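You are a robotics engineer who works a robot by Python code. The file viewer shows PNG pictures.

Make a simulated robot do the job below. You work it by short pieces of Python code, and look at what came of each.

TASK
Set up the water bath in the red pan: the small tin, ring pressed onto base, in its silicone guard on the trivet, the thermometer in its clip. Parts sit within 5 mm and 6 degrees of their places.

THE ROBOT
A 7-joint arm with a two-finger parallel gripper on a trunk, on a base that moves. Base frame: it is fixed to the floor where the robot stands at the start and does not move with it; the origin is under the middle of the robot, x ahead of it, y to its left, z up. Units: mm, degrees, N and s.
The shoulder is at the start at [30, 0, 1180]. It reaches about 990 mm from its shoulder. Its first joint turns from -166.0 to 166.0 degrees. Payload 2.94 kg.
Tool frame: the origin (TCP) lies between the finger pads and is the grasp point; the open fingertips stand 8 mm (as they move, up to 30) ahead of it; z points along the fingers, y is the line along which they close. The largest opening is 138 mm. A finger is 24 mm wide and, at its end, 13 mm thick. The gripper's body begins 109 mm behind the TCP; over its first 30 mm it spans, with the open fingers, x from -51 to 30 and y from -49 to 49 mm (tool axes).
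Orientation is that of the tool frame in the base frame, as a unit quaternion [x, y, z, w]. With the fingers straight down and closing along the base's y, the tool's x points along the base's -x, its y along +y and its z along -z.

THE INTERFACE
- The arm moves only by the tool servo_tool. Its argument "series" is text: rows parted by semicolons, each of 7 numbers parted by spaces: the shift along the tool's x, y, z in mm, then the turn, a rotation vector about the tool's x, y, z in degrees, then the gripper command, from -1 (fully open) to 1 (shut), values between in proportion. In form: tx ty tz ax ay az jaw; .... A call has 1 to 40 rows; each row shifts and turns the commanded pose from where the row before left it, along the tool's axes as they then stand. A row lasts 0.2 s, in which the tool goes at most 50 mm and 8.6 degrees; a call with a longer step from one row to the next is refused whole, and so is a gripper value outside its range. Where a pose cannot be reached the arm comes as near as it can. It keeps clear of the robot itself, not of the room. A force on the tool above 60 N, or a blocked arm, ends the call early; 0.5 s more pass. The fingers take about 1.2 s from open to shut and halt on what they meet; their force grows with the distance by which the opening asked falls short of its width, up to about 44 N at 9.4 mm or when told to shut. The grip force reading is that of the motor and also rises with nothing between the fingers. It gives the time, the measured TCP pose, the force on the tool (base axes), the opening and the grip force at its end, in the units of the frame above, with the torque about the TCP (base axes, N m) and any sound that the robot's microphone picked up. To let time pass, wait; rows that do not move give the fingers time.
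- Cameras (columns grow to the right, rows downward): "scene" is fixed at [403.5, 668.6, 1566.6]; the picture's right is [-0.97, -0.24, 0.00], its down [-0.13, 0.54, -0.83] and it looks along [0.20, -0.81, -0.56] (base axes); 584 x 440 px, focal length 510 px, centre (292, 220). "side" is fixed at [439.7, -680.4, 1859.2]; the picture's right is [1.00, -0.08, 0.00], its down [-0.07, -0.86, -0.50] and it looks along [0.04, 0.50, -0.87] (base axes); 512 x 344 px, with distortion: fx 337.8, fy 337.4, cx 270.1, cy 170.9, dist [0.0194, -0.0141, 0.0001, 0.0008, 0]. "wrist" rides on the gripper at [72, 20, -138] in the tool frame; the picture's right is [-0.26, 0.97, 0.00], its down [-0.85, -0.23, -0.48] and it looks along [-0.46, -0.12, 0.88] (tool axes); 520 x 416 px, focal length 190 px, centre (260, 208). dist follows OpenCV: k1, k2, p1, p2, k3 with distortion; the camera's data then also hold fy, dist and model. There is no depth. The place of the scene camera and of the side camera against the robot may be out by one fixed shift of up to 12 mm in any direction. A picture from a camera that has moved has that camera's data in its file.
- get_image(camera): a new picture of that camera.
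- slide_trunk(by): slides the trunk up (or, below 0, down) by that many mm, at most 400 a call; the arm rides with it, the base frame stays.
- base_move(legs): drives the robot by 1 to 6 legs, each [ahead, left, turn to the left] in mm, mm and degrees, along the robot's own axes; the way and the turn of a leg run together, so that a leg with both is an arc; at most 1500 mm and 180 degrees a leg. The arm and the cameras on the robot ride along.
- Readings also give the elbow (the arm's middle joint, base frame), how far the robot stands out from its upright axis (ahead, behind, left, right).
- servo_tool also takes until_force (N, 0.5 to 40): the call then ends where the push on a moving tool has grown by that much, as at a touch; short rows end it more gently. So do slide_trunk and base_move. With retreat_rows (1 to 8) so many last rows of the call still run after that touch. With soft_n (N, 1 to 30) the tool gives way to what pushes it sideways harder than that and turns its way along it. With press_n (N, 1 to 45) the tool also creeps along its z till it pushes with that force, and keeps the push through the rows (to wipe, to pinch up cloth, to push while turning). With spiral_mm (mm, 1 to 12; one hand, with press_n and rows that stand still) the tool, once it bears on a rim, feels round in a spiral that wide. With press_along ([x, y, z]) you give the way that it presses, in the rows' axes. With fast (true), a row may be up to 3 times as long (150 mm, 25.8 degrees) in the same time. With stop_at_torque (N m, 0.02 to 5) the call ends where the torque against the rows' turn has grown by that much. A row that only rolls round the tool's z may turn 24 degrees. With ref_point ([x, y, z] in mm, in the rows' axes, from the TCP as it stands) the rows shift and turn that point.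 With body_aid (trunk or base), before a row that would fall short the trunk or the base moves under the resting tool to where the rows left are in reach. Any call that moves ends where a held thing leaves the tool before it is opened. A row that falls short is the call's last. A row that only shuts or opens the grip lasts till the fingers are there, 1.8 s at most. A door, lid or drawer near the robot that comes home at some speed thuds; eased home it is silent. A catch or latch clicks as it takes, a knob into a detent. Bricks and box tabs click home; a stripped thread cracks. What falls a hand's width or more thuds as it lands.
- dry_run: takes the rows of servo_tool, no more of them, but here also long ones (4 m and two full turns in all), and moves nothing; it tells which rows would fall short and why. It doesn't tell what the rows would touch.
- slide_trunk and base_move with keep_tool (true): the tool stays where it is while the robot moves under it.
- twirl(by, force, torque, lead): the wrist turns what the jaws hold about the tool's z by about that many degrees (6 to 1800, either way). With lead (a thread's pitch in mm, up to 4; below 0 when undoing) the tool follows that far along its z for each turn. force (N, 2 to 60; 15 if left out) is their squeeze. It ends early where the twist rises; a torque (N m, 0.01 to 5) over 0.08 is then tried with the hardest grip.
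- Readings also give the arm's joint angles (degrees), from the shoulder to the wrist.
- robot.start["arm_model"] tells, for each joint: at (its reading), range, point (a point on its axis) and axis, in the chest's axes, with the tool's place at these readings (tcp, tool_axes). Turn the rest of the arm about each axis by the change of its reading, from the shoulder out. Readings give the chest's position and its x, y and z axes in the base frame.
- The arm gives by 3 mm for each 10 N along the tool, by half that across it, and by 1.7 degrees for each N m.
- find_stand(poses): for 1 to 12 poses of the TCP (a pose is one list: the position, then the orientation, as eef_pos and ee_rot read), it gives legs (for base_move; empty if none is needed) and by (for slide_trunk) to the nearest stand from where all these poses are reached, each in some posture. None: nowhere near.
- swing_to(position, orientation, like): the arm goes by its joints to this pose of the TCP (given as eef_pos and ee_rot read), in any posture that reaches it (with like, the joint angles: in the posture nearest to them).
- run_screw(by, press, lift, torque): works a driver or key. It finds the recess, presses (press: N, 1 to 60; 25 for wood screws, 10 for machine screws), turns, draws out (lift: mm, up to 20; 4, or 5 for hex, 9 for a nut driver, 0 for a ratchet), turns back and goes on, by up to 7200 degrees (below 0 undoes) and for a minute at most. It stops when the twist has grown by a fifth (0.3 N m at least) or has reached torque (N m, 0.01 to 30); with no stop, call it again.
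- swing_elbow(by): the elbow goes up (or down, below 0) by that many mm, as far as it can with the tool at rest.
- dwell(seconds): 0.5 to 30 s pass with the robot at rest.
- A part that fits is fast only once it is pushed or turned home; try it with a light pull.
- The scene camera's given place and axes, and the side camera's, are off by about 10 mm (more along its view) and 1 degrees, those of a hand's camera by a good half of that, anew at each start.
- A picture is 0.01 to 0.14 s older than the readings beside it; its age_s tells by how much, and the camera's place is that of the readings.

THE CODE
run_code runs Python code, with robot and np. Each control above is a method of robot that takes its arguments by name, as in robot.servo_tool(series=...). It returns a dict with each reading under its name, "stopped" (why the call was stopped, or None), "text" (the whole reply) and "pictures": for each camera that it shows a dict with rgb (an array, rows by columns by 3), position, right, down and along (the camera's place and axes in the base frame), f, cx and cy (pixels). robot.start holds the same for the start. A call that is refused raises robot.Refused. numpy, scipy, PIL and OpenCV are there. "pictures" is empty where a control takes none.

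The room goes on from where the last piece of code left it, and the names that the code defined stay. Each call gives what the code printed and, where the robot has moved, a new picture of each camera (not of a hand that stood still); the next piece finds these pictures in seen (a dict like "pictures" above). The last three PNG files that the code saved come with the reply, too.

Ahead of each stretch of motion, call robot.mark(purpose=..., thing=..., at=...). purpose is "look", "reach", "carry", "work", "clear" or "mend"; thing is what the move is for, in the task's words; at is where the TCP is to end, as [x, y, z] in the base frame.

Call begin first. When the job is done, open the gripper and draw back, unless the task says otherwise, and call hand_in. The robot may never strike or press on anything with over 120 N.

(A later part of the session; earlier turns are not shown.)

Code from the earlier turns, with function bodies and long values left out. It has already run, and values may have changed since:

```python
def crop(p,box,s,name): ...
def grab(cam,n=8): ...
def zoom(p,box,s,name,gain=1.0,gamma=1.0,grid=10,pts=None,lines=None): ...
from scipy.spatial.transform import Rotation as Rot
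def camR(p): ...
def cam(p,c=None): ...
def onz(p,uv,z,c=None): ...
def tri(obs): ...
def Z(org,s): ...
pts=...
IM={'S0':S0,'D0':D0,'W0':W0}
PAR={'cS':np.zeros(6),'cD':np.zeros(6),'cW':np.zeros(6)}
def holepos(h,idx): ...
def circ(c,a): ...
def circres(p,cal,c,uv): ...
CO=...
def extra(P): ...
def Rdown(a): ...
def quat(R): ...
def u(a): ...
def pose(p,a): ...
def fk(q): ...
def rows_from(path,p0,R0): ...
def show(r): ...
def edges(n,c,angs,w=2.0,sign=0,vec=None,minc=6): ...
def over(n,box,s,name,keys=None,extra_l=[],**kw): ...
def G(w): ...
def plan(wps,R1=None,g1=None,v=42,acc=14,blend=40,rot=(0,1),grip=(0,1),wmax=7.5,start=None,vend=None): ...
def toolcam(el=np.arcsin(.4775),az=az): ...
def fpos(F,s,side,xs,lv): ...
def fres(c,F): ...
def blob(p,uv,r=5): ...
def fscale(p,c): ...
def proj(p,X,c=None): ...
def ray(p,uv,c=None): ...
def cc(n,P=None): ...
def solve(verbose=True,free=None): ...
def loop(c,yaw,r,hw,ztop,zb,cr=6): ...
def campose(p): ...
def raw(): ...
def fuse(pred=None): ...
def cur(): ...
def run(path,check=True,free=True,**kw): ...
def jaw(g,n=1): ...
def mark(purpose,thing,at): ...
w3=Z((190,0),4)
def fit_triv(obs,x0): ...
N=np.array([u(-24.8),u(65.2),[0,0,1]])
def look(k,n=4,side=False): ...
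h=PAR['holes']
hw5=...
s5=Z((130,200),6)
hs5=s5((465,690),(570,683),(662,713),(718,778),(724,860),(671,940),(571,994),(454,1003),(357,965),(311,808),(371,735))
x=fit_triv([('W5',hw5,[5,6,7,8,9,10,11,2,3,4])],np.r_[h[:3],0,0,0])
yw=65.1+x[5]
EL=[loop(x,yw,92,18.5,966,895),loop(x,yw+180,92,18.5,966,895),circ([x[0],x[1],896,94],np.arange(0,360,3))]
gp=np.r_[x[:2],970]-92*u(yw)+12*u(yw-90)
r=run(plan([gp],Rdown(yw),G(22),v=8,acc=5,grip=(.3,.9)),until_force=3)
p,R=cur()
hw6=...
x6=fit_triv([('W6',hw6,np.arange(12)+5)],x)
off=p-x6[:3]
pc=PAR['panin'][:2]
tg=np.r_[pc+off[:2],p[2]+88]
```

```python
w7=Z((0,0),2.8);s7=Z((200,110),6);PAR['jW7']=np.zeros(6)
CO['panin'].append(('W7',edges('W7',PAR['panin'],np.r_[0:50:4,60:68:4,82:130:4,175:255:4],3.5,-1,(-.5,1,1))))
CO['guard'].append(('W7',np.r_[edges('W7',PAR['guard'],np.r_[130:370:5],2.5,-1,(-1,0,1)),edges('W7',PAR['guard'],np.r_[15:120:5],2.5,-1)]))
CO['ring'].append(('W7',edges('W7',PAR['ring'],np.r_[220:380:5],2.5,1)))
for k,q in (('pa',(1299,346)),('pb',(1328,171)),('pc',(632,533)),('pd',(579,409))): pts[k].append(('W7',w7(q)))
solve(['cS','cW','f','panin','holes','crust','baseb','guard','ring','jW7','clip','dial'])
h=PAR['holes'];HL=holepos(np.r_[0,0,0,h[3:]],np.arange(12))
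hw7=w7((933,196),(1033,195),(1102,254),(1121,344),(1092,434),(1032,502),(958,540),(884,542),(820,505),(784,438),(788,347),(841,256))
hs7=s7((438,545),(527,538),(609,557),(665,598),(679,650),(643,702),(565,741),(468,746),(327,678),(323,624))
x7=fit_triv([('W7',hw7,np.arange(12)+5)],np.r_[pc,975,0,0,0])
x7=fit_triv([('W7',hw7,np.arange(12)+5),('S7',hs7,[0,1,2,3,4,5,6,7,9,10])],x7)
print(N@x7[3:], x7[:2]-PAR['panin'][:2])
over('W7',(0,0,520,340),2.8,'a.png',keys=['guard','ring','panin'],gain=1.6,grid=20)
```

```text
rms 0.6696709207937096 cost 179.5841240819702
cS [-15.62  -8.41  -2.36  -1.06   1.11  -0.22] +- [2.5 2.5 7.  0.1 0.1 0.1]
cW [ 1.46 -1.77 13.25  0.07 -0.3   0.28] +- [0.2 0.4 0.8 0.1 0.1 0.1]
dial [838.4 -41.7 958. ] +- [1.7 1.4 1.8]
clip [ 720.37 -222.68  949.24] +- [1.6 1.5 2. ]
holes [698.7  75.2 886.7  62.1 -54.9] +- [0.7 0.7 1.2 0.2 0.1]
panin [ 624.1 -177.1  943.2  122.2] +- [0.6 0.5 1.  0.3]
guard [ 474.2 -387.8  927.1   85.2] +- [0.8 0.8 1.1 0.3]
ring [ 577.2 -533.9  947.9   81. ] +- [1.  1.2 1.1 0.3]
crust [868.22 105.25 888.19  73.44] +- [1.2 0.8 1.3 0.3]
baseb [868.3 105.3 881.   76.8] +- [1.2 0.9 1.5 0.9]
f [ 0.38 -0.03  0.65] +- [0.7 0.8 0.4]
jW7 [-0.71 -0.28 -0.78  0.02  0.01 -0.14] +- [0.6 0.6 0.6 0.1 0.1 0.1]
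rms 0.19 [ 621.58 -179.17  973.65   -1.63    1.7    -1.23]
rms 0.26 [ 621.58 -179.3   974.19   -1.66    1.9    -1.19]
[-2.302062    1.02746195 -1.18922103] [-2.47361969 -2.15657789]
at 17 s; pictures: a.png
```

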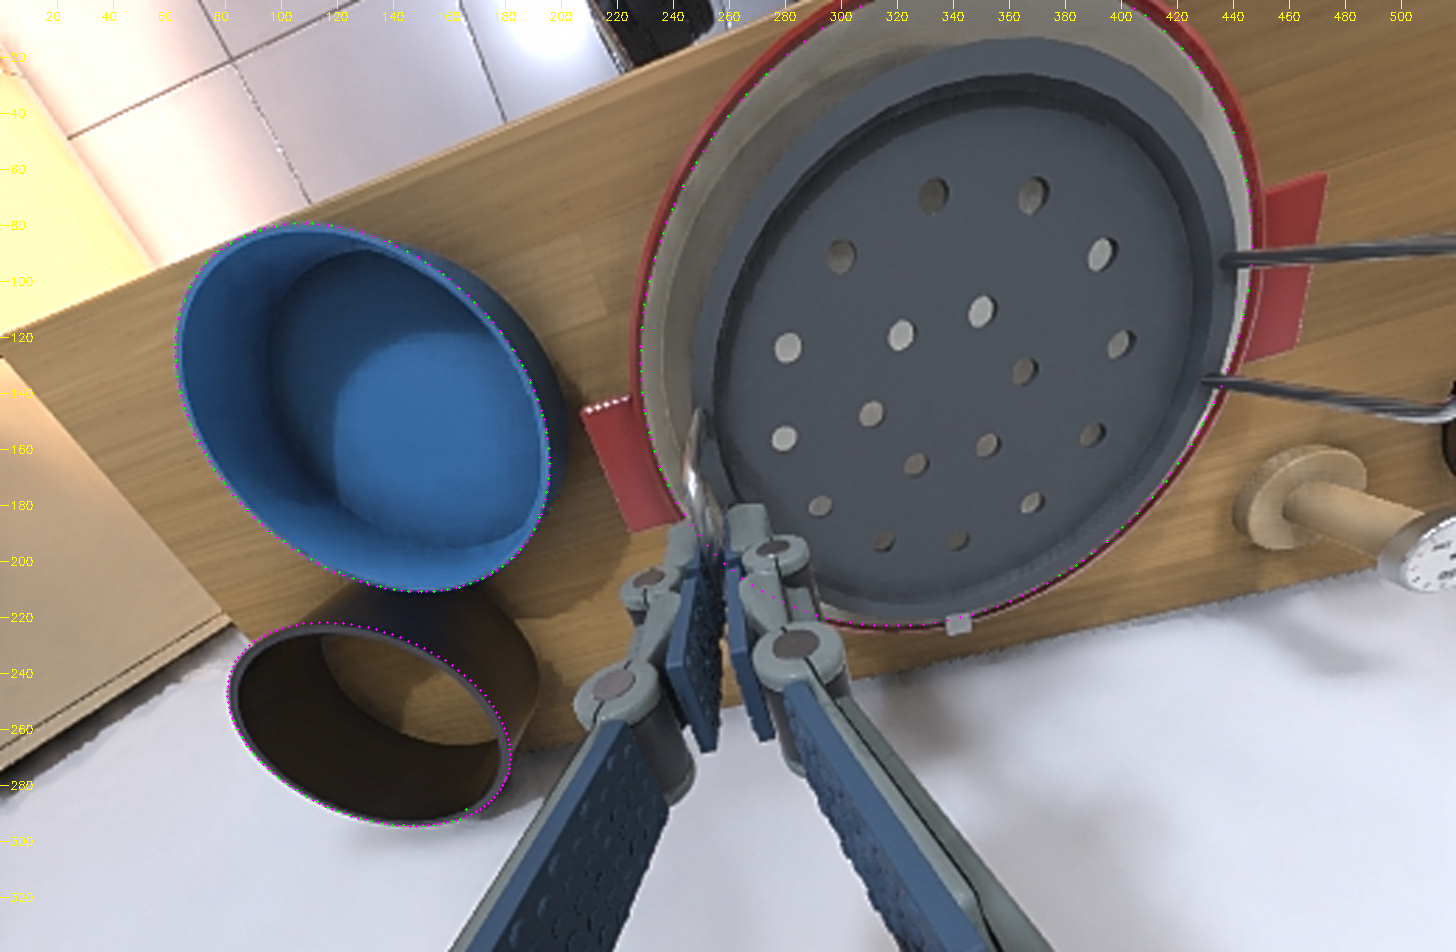

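```python
def place_pose(xo,target,frac=1.0,dyaw=0):
    """tool pose that brings held point xo[:3] (tilt rotvec xo[3:5], deg) to target"""
    p,R=cur(); dR=Rot.from_rotvec(np.radians([-xo[3]*frac,-xo[4]*frac,dyaw])).as_matrix()
    return np.array(target)+dR@(p-xo[:3]),dR@R
pc=PAR['panin'][:2].copy()
pt,Rt=place_pose(x7,np.r_[pc,903],.8,1.2)
mark('carry','trivet',pt-[0,0,11])
r=run(plan([pt+[0,0,50],pt],Rt,v=12,acc=6,blend=10,rot=(0,.4)),until_force=4)
look(8);PAR['jW8']=np.zeros(6)
over('W8',(0,0,520,340),2.8,'a.png',keys=['guard','ring','panin'],gain=1.6,grid=20)
over('S8',(200,110,400,300),6,'b.png',keys=['panin'],gain=1.6)
```

```text
{'stopped': None, 't': 20.5, 'eef_pos': [599.2, -264.6, 985.2], 'ee_rot': [0.217, 0.976, 0.012, 0.007], 'ft_force': [-0.3, -0.2, -2.4], 'ft_torque': [-0.11, 0.03, -0.01], 'finger_gap': 4.7, 'finger_force': 42.9, 'joint angles': [19.8, 29.9, -21.7, 106.9, 17.2, 46.2, -26.1]}
  >> joints allow a turn about the tool's z of: [230.0, -210.0]
  eef [ 599.2 -264.6  985.2] cam [ 599.3 -266.1  985. ] aim [ 598.5 -265.7  983. ] z-axis [ 0.0189  0.0212 -0.9996] yaw 64.97
at 21 s; pictures: scene, wrist, side, a.png, b.png
```

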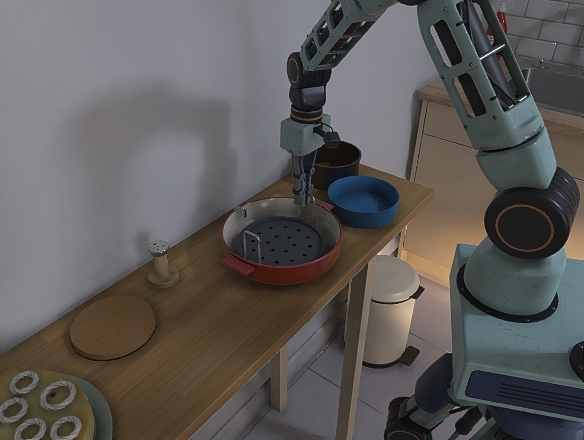

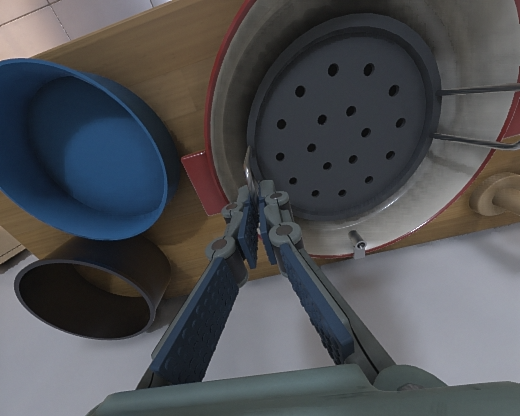

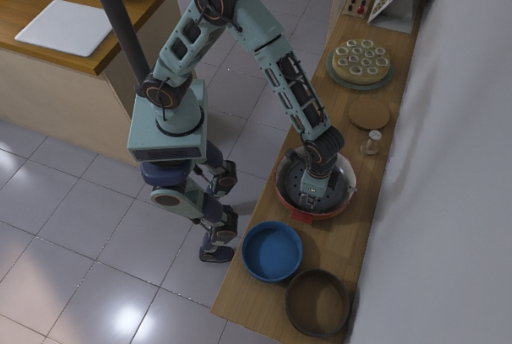

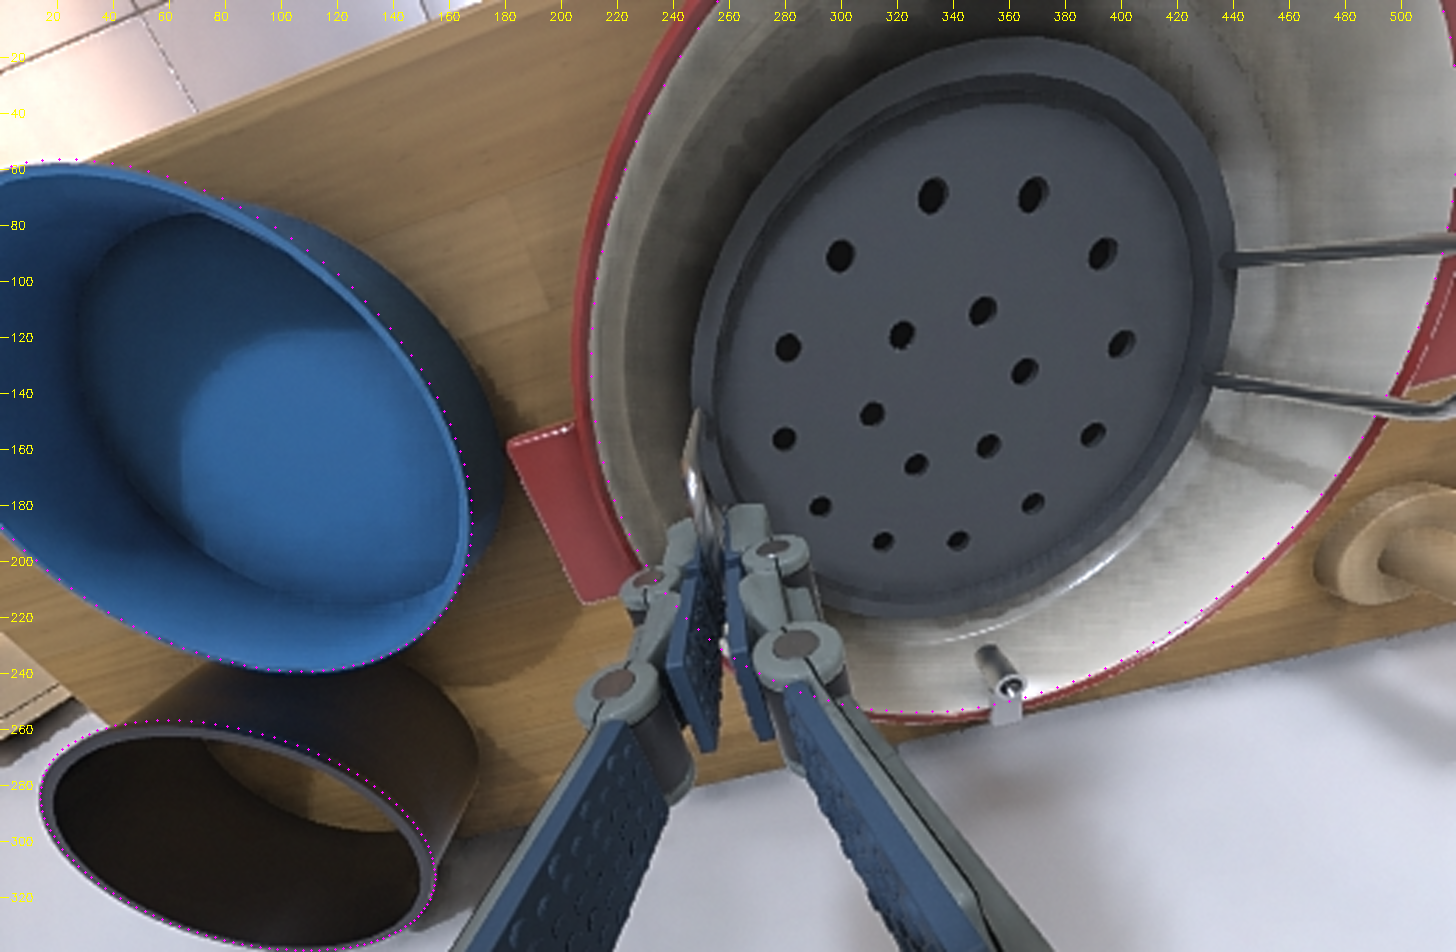

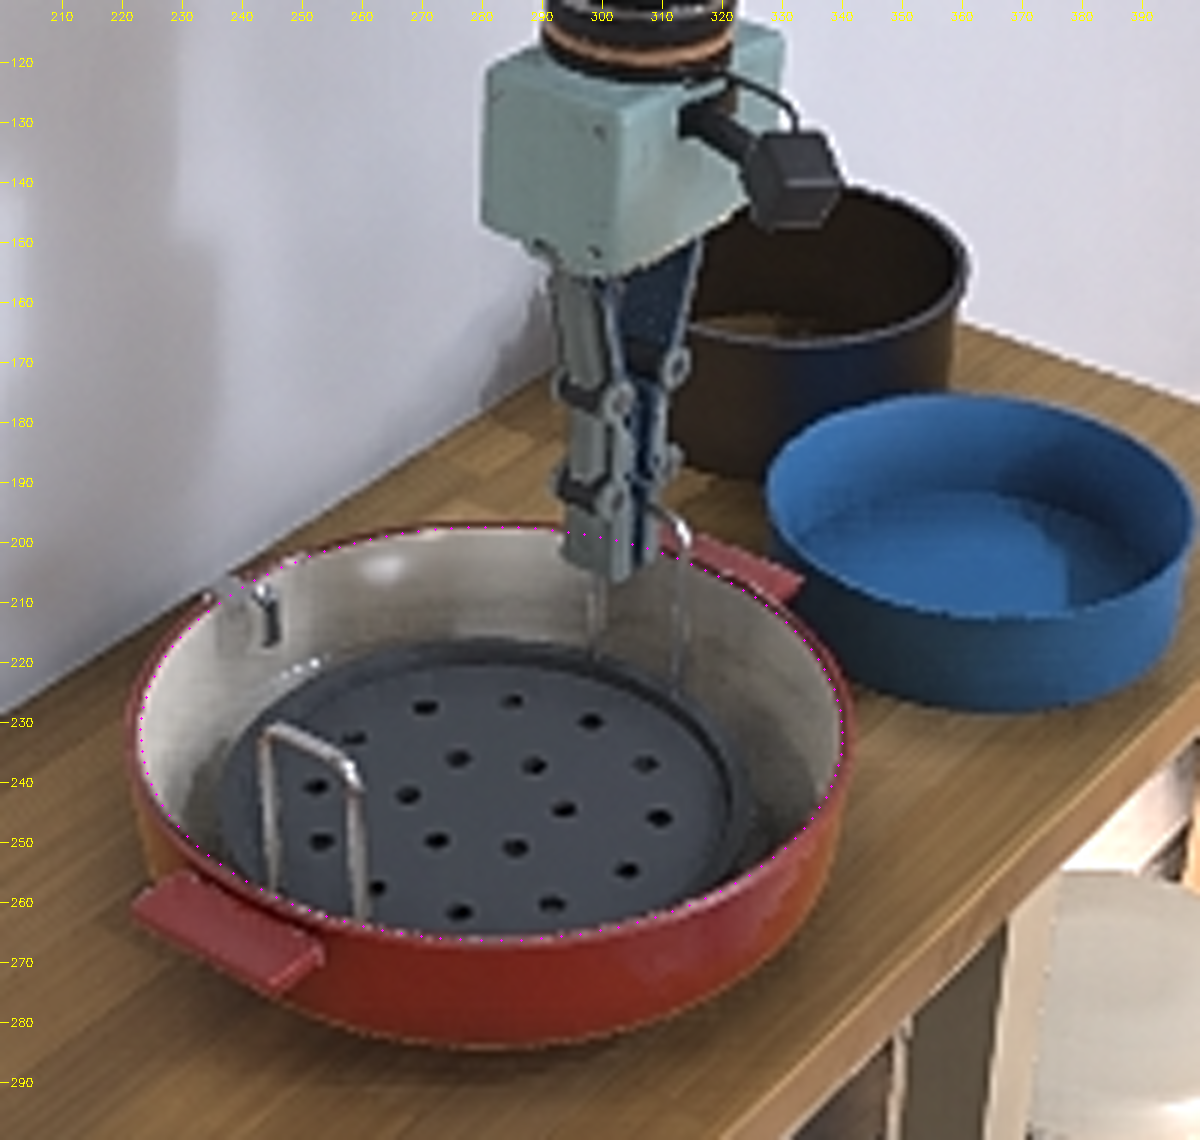

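```python
CO['panin'].append(('W8',edges('W8',PAR['panin'],np.r_[-10:50:4,60:68:4,82:105:4,205:255:4],4,-1,(-.5,1,1))))
CO['guard'].append(('W8',np.r_[edges('W8',PAR['guard'],np.r_[130:370:5],3,-1,(-1,0,1)),edges('W8',PAR['guard'],np.r_[15:120:5],3,-1)]))
CO['ring'].append(('W8',edges('W8',PAR['ring'],np.r_[220:380:5],2.5,1)))
for k,q in (('pc',(582,605)),('pd',(504,441)),('clip',(1010,686))): pts[k].append(('W8',w7(q)))
solve(['cW','f','panin','guard','ring','jW8','clip'])
hw8=blob(IM['W8'],hw7,8)
x8=fit_triv([('W8',hw8,np.arange(12)+5)],np.r_[pc,903,0,0,0])
hs8=s7((426,707),(511,700),(590,720),(646,763),(660,818),(626,870),(552,904),(460,912),(322,841),(316,786))
x8=fit_triv([('W8',hw7,np.arange(12)+5),('S8',hs8,[0,1,2,3,4,5,6,7,9,10])],x8)
pc=PAR['panin'][:2].copy();d=pc-x8[:2];print('to go',d)
if np.linalg.norm(d)<3:
    p,R=cur()
    r=run([(p+np.r_[d*min(1,k/2),-2.5*k],R,1) for k in range(1,10)],until_force=2.5)
```

```text
rms 0.6477917682085724 cost 190.32152956651905
cW [ 1.51 -1.77 13.35  0.07 -0.32  0.27] +- [0.2 0.4 0.7 0.1 0.1 0.1]
clip [ 720.36 -222.26  949.65] +- [1.6 0.9 1.7]
panin [ 624.1 -177.3  943.3  122.3] +- [0.5 0.5 0.9 0.3]
guard [ 474.  -388.2  927.2   85.2] +- [0.7 0.8 1.  0.2]
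ring [ 577.1 -534.3  948.1   81.1] +- [0.9 1.1 1.1 0.3]
f [ 0.34 -0.04  0.55] +- [0.6 0.8 0.3]
jW8 [ 0.61 -0.94  0.17  0.02 -0.02 -0.06] +- [0.5 0.5 0.5 0.1 0.1 0.1]
rms 0.06 [ 625.28 -176.67  904.03   -0.      0.22   -0.06]
rms 0.22 [ 625.47 -176.67  904.53   -0.17    0.39   -0.18]
to go [-1.34244285 -0.65948658]
{'stopped': "stopped in row 6: the force on the tool changed by as much as was asked; the commanded pose now lies on the row's line, as far along as the tool got", 't': 22.3, 'eef_pos': [597.4, -264.0, 972.7], 'ee_rot': [0.217, 0.976, 0.012, 0.007], 'ft_force': [-0.2, 0.3, -0.8], 'ft_torque': [-0.1, 0.01, -0.01], 'finger_gap': 4.7, 'finger_force': 42.3, 'joint angles': [20.4, 31.0, -21.2, 107.5, 17.9, 44.5, -26.8]}
  >> joints allow a turn about the tool's z of: [230.0, -210.0]
  >> stopped in row 6: the force on the tool changed by as much as was asked; the commanded pose now lies on the row's line, as far along as the tool got
  eef [ 597.4 -264.   972.7] cam [ 598.6 -265.2  972.2] aim None z-axis [ 0.0186  0.0226 -0.9996] yaw 64.93
at 22 s; pictures: scene, wrist, side
```

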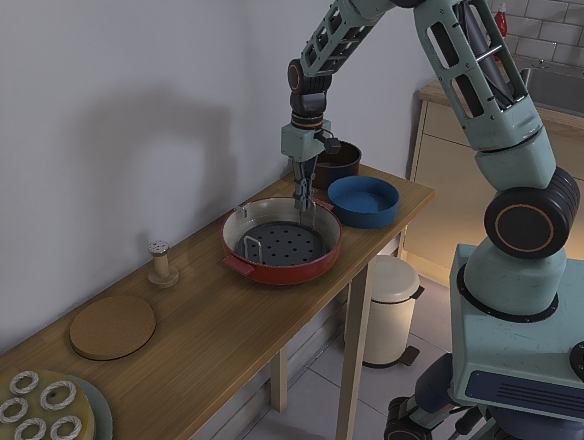

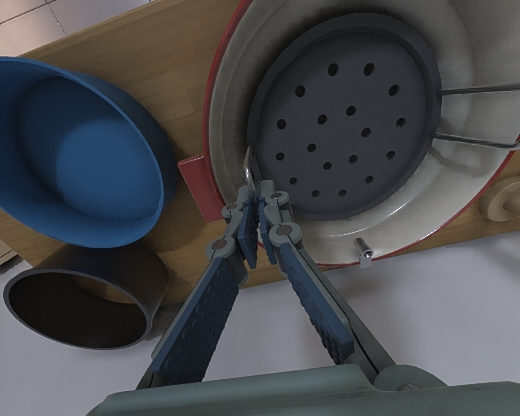

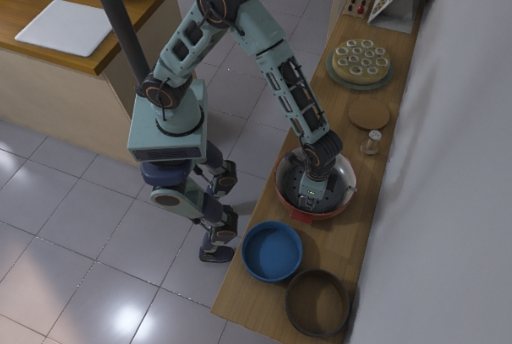

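```python
look(9);PAR['jW9']=np.zeros(6)
CO['panin'].append(('W9',edges('W9',PAR['panin'],np.r_[-10:50:4,60:68:4,205:255:4],4,-1,(-.5,1,1))))
CO['guard'].append(('W9',np.r_[edges('W9',PAR['guard'],np.r_[130:370:5],3,-1,(-1,0,1)),edges('W9',PAR['guard'],np.r_[15:120:5],3,-1)]))
solve(['jW9'],free=['jW9'])
x9=fit_triv([('W9',blob(IM['W9'],hw7,8),np.arange(12)+5)],x8)
zoom(IM['W7'],(50,70,215,305),5,'a.png',gain=2.2)
zoom(IM['W9'],(0,45,190,360),4,'b.png',gain=2.2)
zoom(IM['W9'],(335,220,395,280),16,'c.png',gain=1.5)
```

```text
rms 0.6430213564358961 cost 202.02724125344034
jW9 [-0.62 -0.75 -0.18  0.   -0.08 -0.17] +- [0.2 0.3 0.2 0.1 0.1 0.1]
rms 0.12 [ 623.3  -176.61  892.27    0.1     0.06    0.06]
at 22 s; pictures: a.png, b.png, c.png
```

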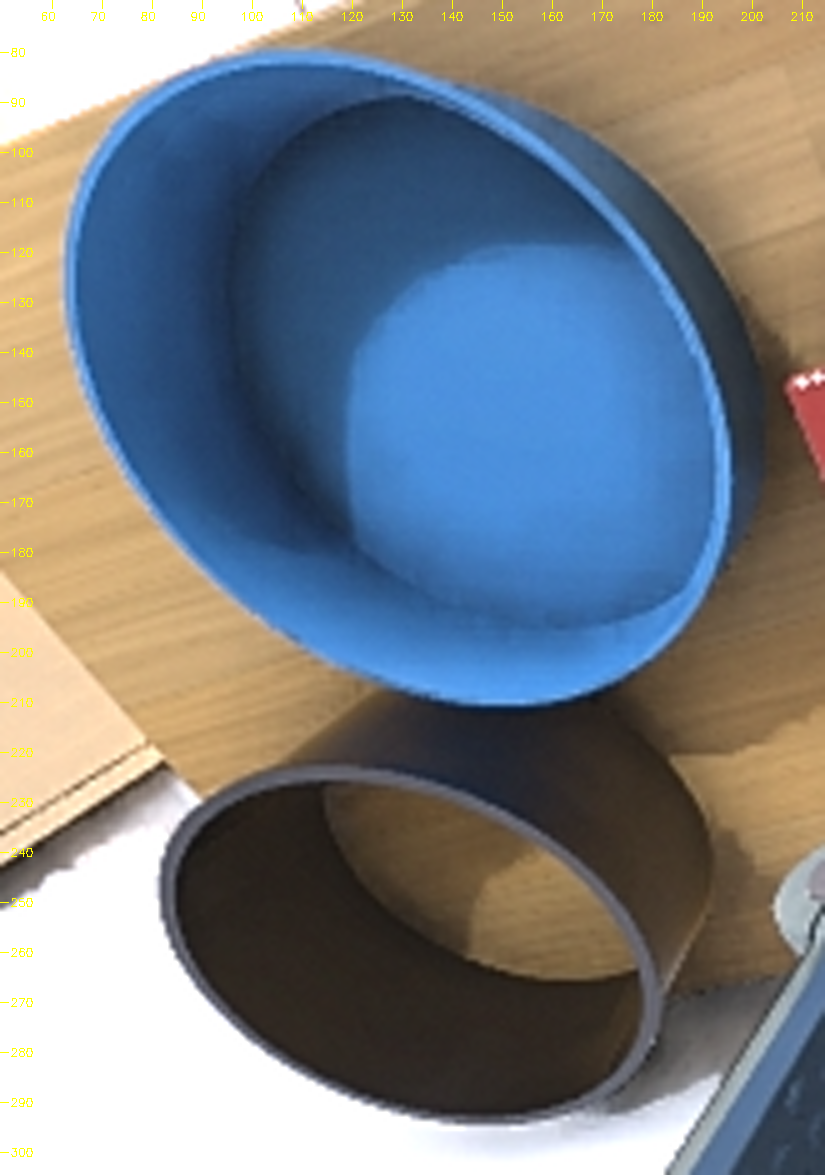

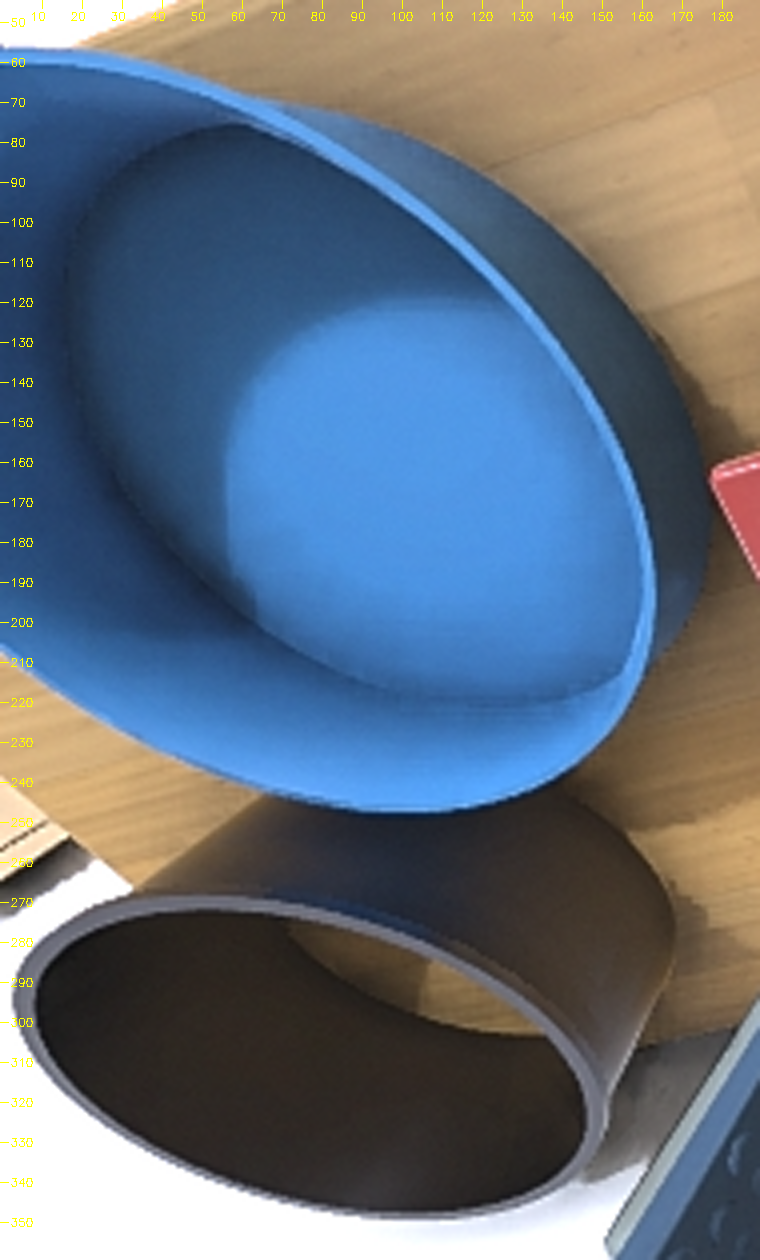

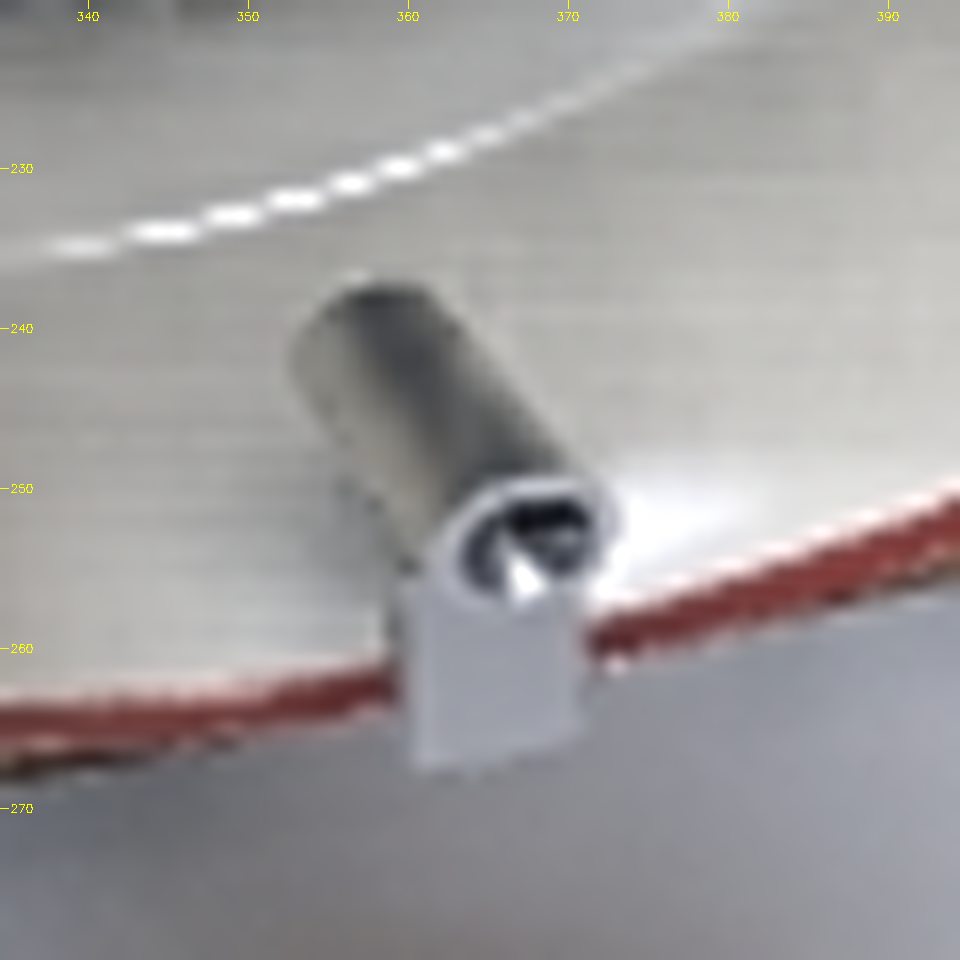

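```python
a7=Z((50,70),5);b9=Z((0,45),4);c9=Z((335,220),16)
def rad(n,uv,z,c): return np.linalg.norm(onz(IM[n],uv,z,cc(n))[:,:2]-c[:2],axis=1).round(1)
g=PAR['guard'];rg=PAR['ring']
print('guard top inner',rad('W7',a7((76,260),(290,66),(620,235),(716,460)),927.5,g),rad('W9',b9((50,65),(450,240),(643,580)),927.5,g))
print('guard floor',rad('W7',a7((400,97),(290,145),(232,270),(300,490),(450,607),(570,628),(670,603)),884,g),rad('W9',b9((230,125),(120,170),(68,330),(200,580),(400,698),(500,710),(600,688)),884,g))
print('guard bottom outer',rad('W9',b9((400,138),(550,230),(660,360),(711,530),(685,630)),881,g))
print('ring top inner',rad('W7',a7((176,890),(330,782),(560,860),(643,1000),(490,1114),(280,1035)),948.5,rg),rad('W9',b9((36,1000),(220,911),(480,985),(587,1120),(400,1211),(150,1140)),948.5,rg))
print('ring bottom inner',rad('W7',a7((326,820),(380,905),(470,962),(570,981)),881,rg),rad('W9',b9((330,975),(430,1022),(520,1036)),881,rg))
print('ring bottom outer',rad('W7',a7((660,745),(705,820),(712,870)),881,rg),rad('W9',b9((620,830),(665,885),(676,940)),881,rg))
pts['clip'].append(('W9',c9((526,549))))
print(onz(IM['W9'],c9((526,549),(460,560),(592,530),(545,497),(505,600),(435,570),(622,520)),948,cc('W9')).round(1))
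```

```text
guard top inner [82.2 82.1 81.7 81.4] [82.6 83.  82.6]
guard floor [78.8 77.7 76.7 78.4 79.3 78.6 80.1] [79.  78.8 77.  77.6 79.3 78.9 79.4]
guard bottom outer [81.4 80.9 81.1 82.4 83.6]
ring top inner [74.9 74.1 75.2 75.3 74.7 68.5] [74.9 74.  74.6 75.9 73.7 73.2]
ring bottom inner [74.3 74.5 75.1 75.3] [73.8 73.4 73.7]
ring bottom outer [80.6 78.  76.8] [79.7 79.6 77.9]
[[ 723.2 -222.2  948. ]
 [ 721.2 -225.9  948. ]
 [ 724.6 -218.2  948. ]
 [ 719.9 -219.3  948. ]
 [ 726.4 -225.2  948. ]
 [ 720.9 -227.5  948. ]
 [ 725.2 -216.3  948. ]]
at 22 s; pictures: none, as the robot has not moved
```

```python
def Rlean(a,lean): return Rot.from_rotvec(np.radians(lean)*u(a-90)).as_matrix()@Rdown(a)
print(Rlean(20,4)[:,2])
AG=20
p,R=cur()
mark('clear','trivet',p+[0,0,55])
jaw(G(19))
gg=np.r_[g[:2],931.5]-84*u(AG)
p,R=cur()
path=plan([p-R[:,2]*70,gg+[0,0,85],gg+[0,0,45]-3*u(AG)],Rlean(AG,3.8),G(36),v=32,acc=7,blend=[28,35],rot=(.17,.92),grip=(.25,.8))
mark('reach','silicone guard',gg)
run(path)
look(10);PAR['jW10']=np.zeros(6)
over('W10',(0,0,520,340),2.8,'a.png',keys=['guard','ring','panin'],gain=1.6,grid=20)
over('S10',(200,110,420,300),6,'b.png',keys=['panin','guard'],gain=1.6)
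```

```text
[ 0.06554964  0.02385812 -0.99756405]
{'stopped': None, 't': 23.0, 'eef_pos': [597.5, -264.2, 972.4], 'ee_rot': [0.216, 0.976, 0.011, 0.009], 'ft_force': [-0.2, 0.0, 0.9], 'ft_torque': [0.01, -0.04, 0.0], 'finger_gap': 19.1, 'finger_force': 0.0, 'joint angles': [20.2, 31.0, -21.3, 107.7, 17.8, 44.1, -26.7]}
  >> mean force: [-0.3, 0.05, -0.33]
  >> joints allow a turn about the tool's z of: [230.0, -210.0]
  eef [ 597.5 -264.2  972.4] cam [ 597.7 -266.4  972.7] aim [ 598.  -264.6  972.5] z-axis [ 0.0207  0.0177 -0.9996] yaw 64.96
{'stopped': None, 't': 26.3, 'eef_pos': [392.0, -419.9, 977.0], 'ee_rot': [0.572, 0.819, 0.028, 0.018], 'ft_force': [-0.1, 0.2, -0.4], 'ft_torque': [-0.02, 0.02, 0.01], 'finger_gap': 36.8, 'finger_force': 0.2, 'joint angles': [44.7, 32.5, -32.4, 107.9, 28.3, 47.8, -23.0]}
  >> joints allow a turn about the tool's z of: [220.0, -220.0]
  eef [ 392.  -419.9  977. ] cam [ 392.7 -419.7  978.1] aim [ 392.3 -417.9  976.5] z-axis [ 0.0606  0.0255 -0.9978] yaw 20.1
at 26 s; pictures: scene, wrist, side, a.png, b.png
```

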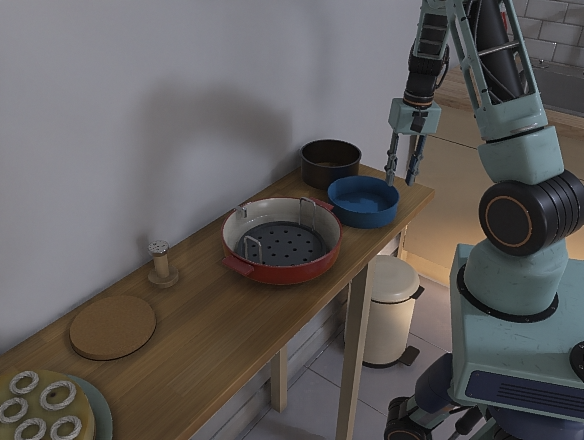

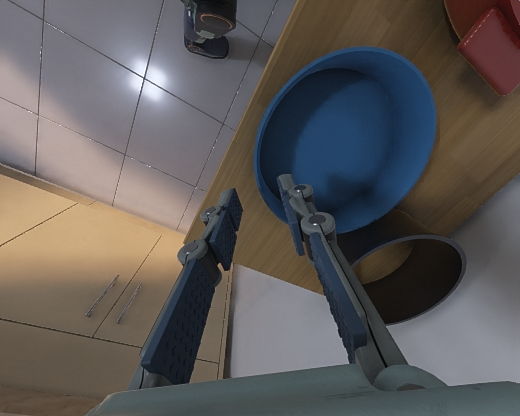

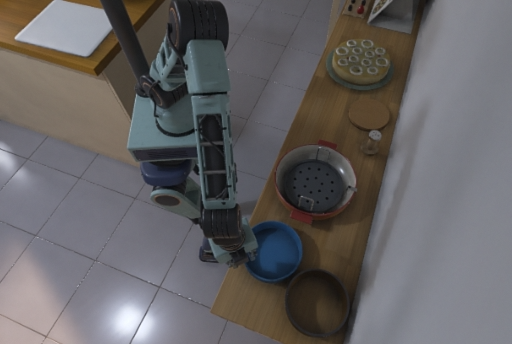

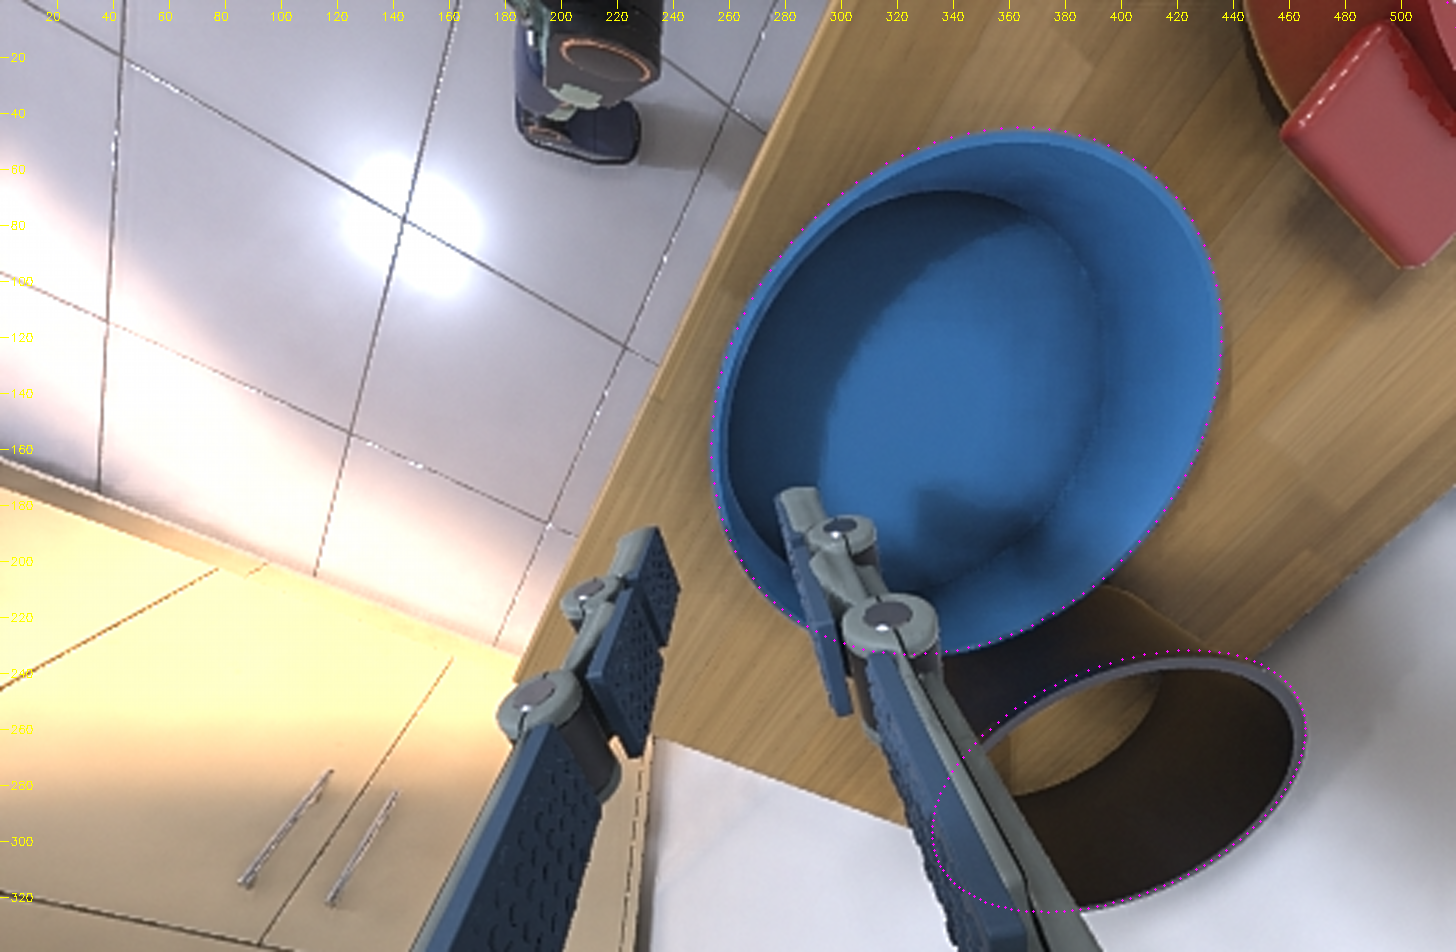

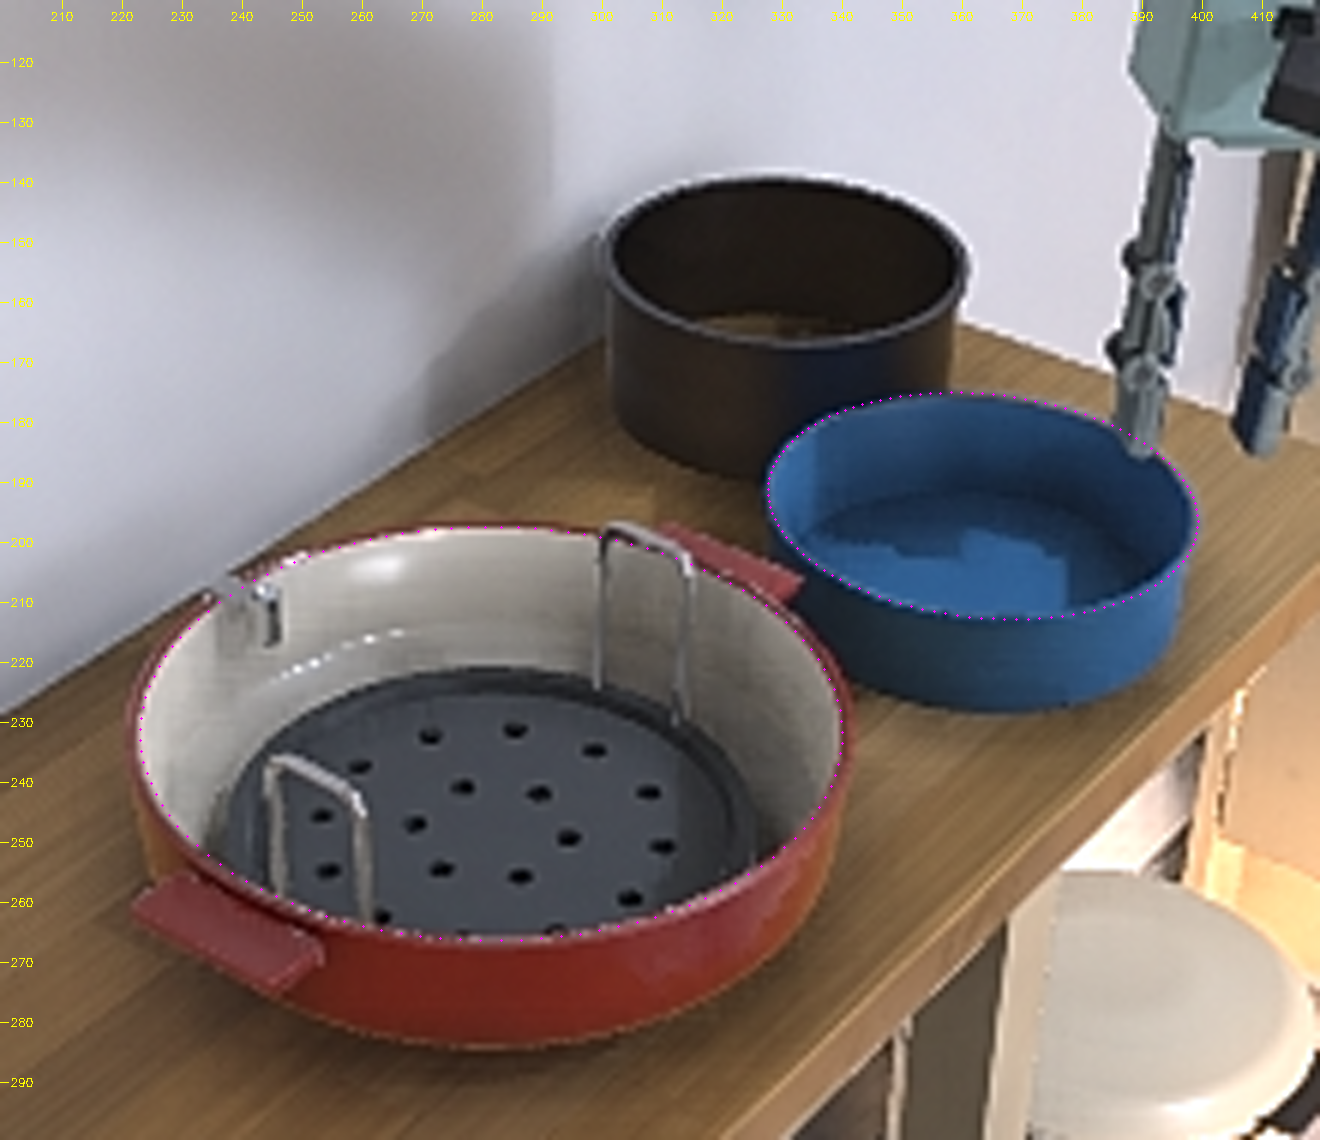

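```python
CO['guard'].append(('W10',edges('W10',PAR['guard'],np.r_[-75:225:5],3,-1,(-1,0,1))))
solve(['jW10'],free=['jW10'])
hs10=s7((431,736),(515,730),(594,749),(649,792),(663,846),(630,898),(329,871),(321,816),(360,766))
hs10=blob(IM['S10'],hs10,4)
print('trivet',(onz(IM['S10'],hs10,892.3,cc('S10'))-HL[[0,1,2,3,4,5,9,10,11]]).mean(0))
mark('reach','silicone guard',gg)
r=run(plan([gg],Rlean(AG,3.8),G(22),v=8,acc=5,grip=(.45,1)),until_force=3)
if not r['stopped']: jaw(1)
look(11)
over('W11',(0,0,520,340),2.8,'a.png',keys=['guard','ring','panin'],gain=1.6,grid=20)
over('S11',(300,120,430,240),8,'b.png',keys=['guard'],gain=1.6)
```

```text
rms 0.6287730649883063 cost 205.0873473991511
jW10 [ 0.46 -0.87  0.46  0.02 -0.01 -0.01] +- [0.3 0.4 0.3 0.1 0.1 0.1]
trivet [ 623.42174283 -175.96661552  892.3       ]
{'stopped': None, 't': 28.6, 'eef_pos': [395.3, -415.8, 930.3], 'ee_rot': [0.572, 0.819, 0.026, 0.02], 'ft_force': [0.6, 0.6, -0.6], 'ft_torque': [-0.04, 0.02, 0.01], 'finger_gap': 21.7, 'finger_force': 0.0, 'joint angles': [46.7, 36.9, -28.9, 109.8, 32.2, 41.4, -26.0]}
  >> joints allow a turn about the tool's z of: [220.0, -220.0]
  eef [ 395.3 -415.8  930.3] cam [ 395.9 -415.3  930.5] aim [ 395.1 -416.9  931.5] z-axis [ 0.0637  0.0201 -0.9978] yaw 20.12
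{'stopped': None, 't': 29.6, 'eef_pos': [395.5, -415.8, 930.2], 'ee_rot': [0.573, 0.819, 0.027, 0.02], 'ft_force': [-0.2, 0.3, 0.1], 'ft_torque': [0.05, -0.05, -0.07], 'finger_gap': 5.2, 'finger_force': 43.2, 'joint angles': [46.8, 36.9, -28.9, 109.8, 32.3, 41.4, -26.0]}
  >> mean force: [0.06, -0.22, 0.22]
  >> joints allow a turn about the tool's z of: [220.0, -220.0]
  eef [ 395.5 -415.8  930.2] cam [ 396.  -415.3  930.4] aim [ 395.4 -416.   930.8] z-axis [ 0.0649  0.021  -0.9977] yaw 20.04
at 30 s; pictures: scene, wrist, side, a.png, b.png
```

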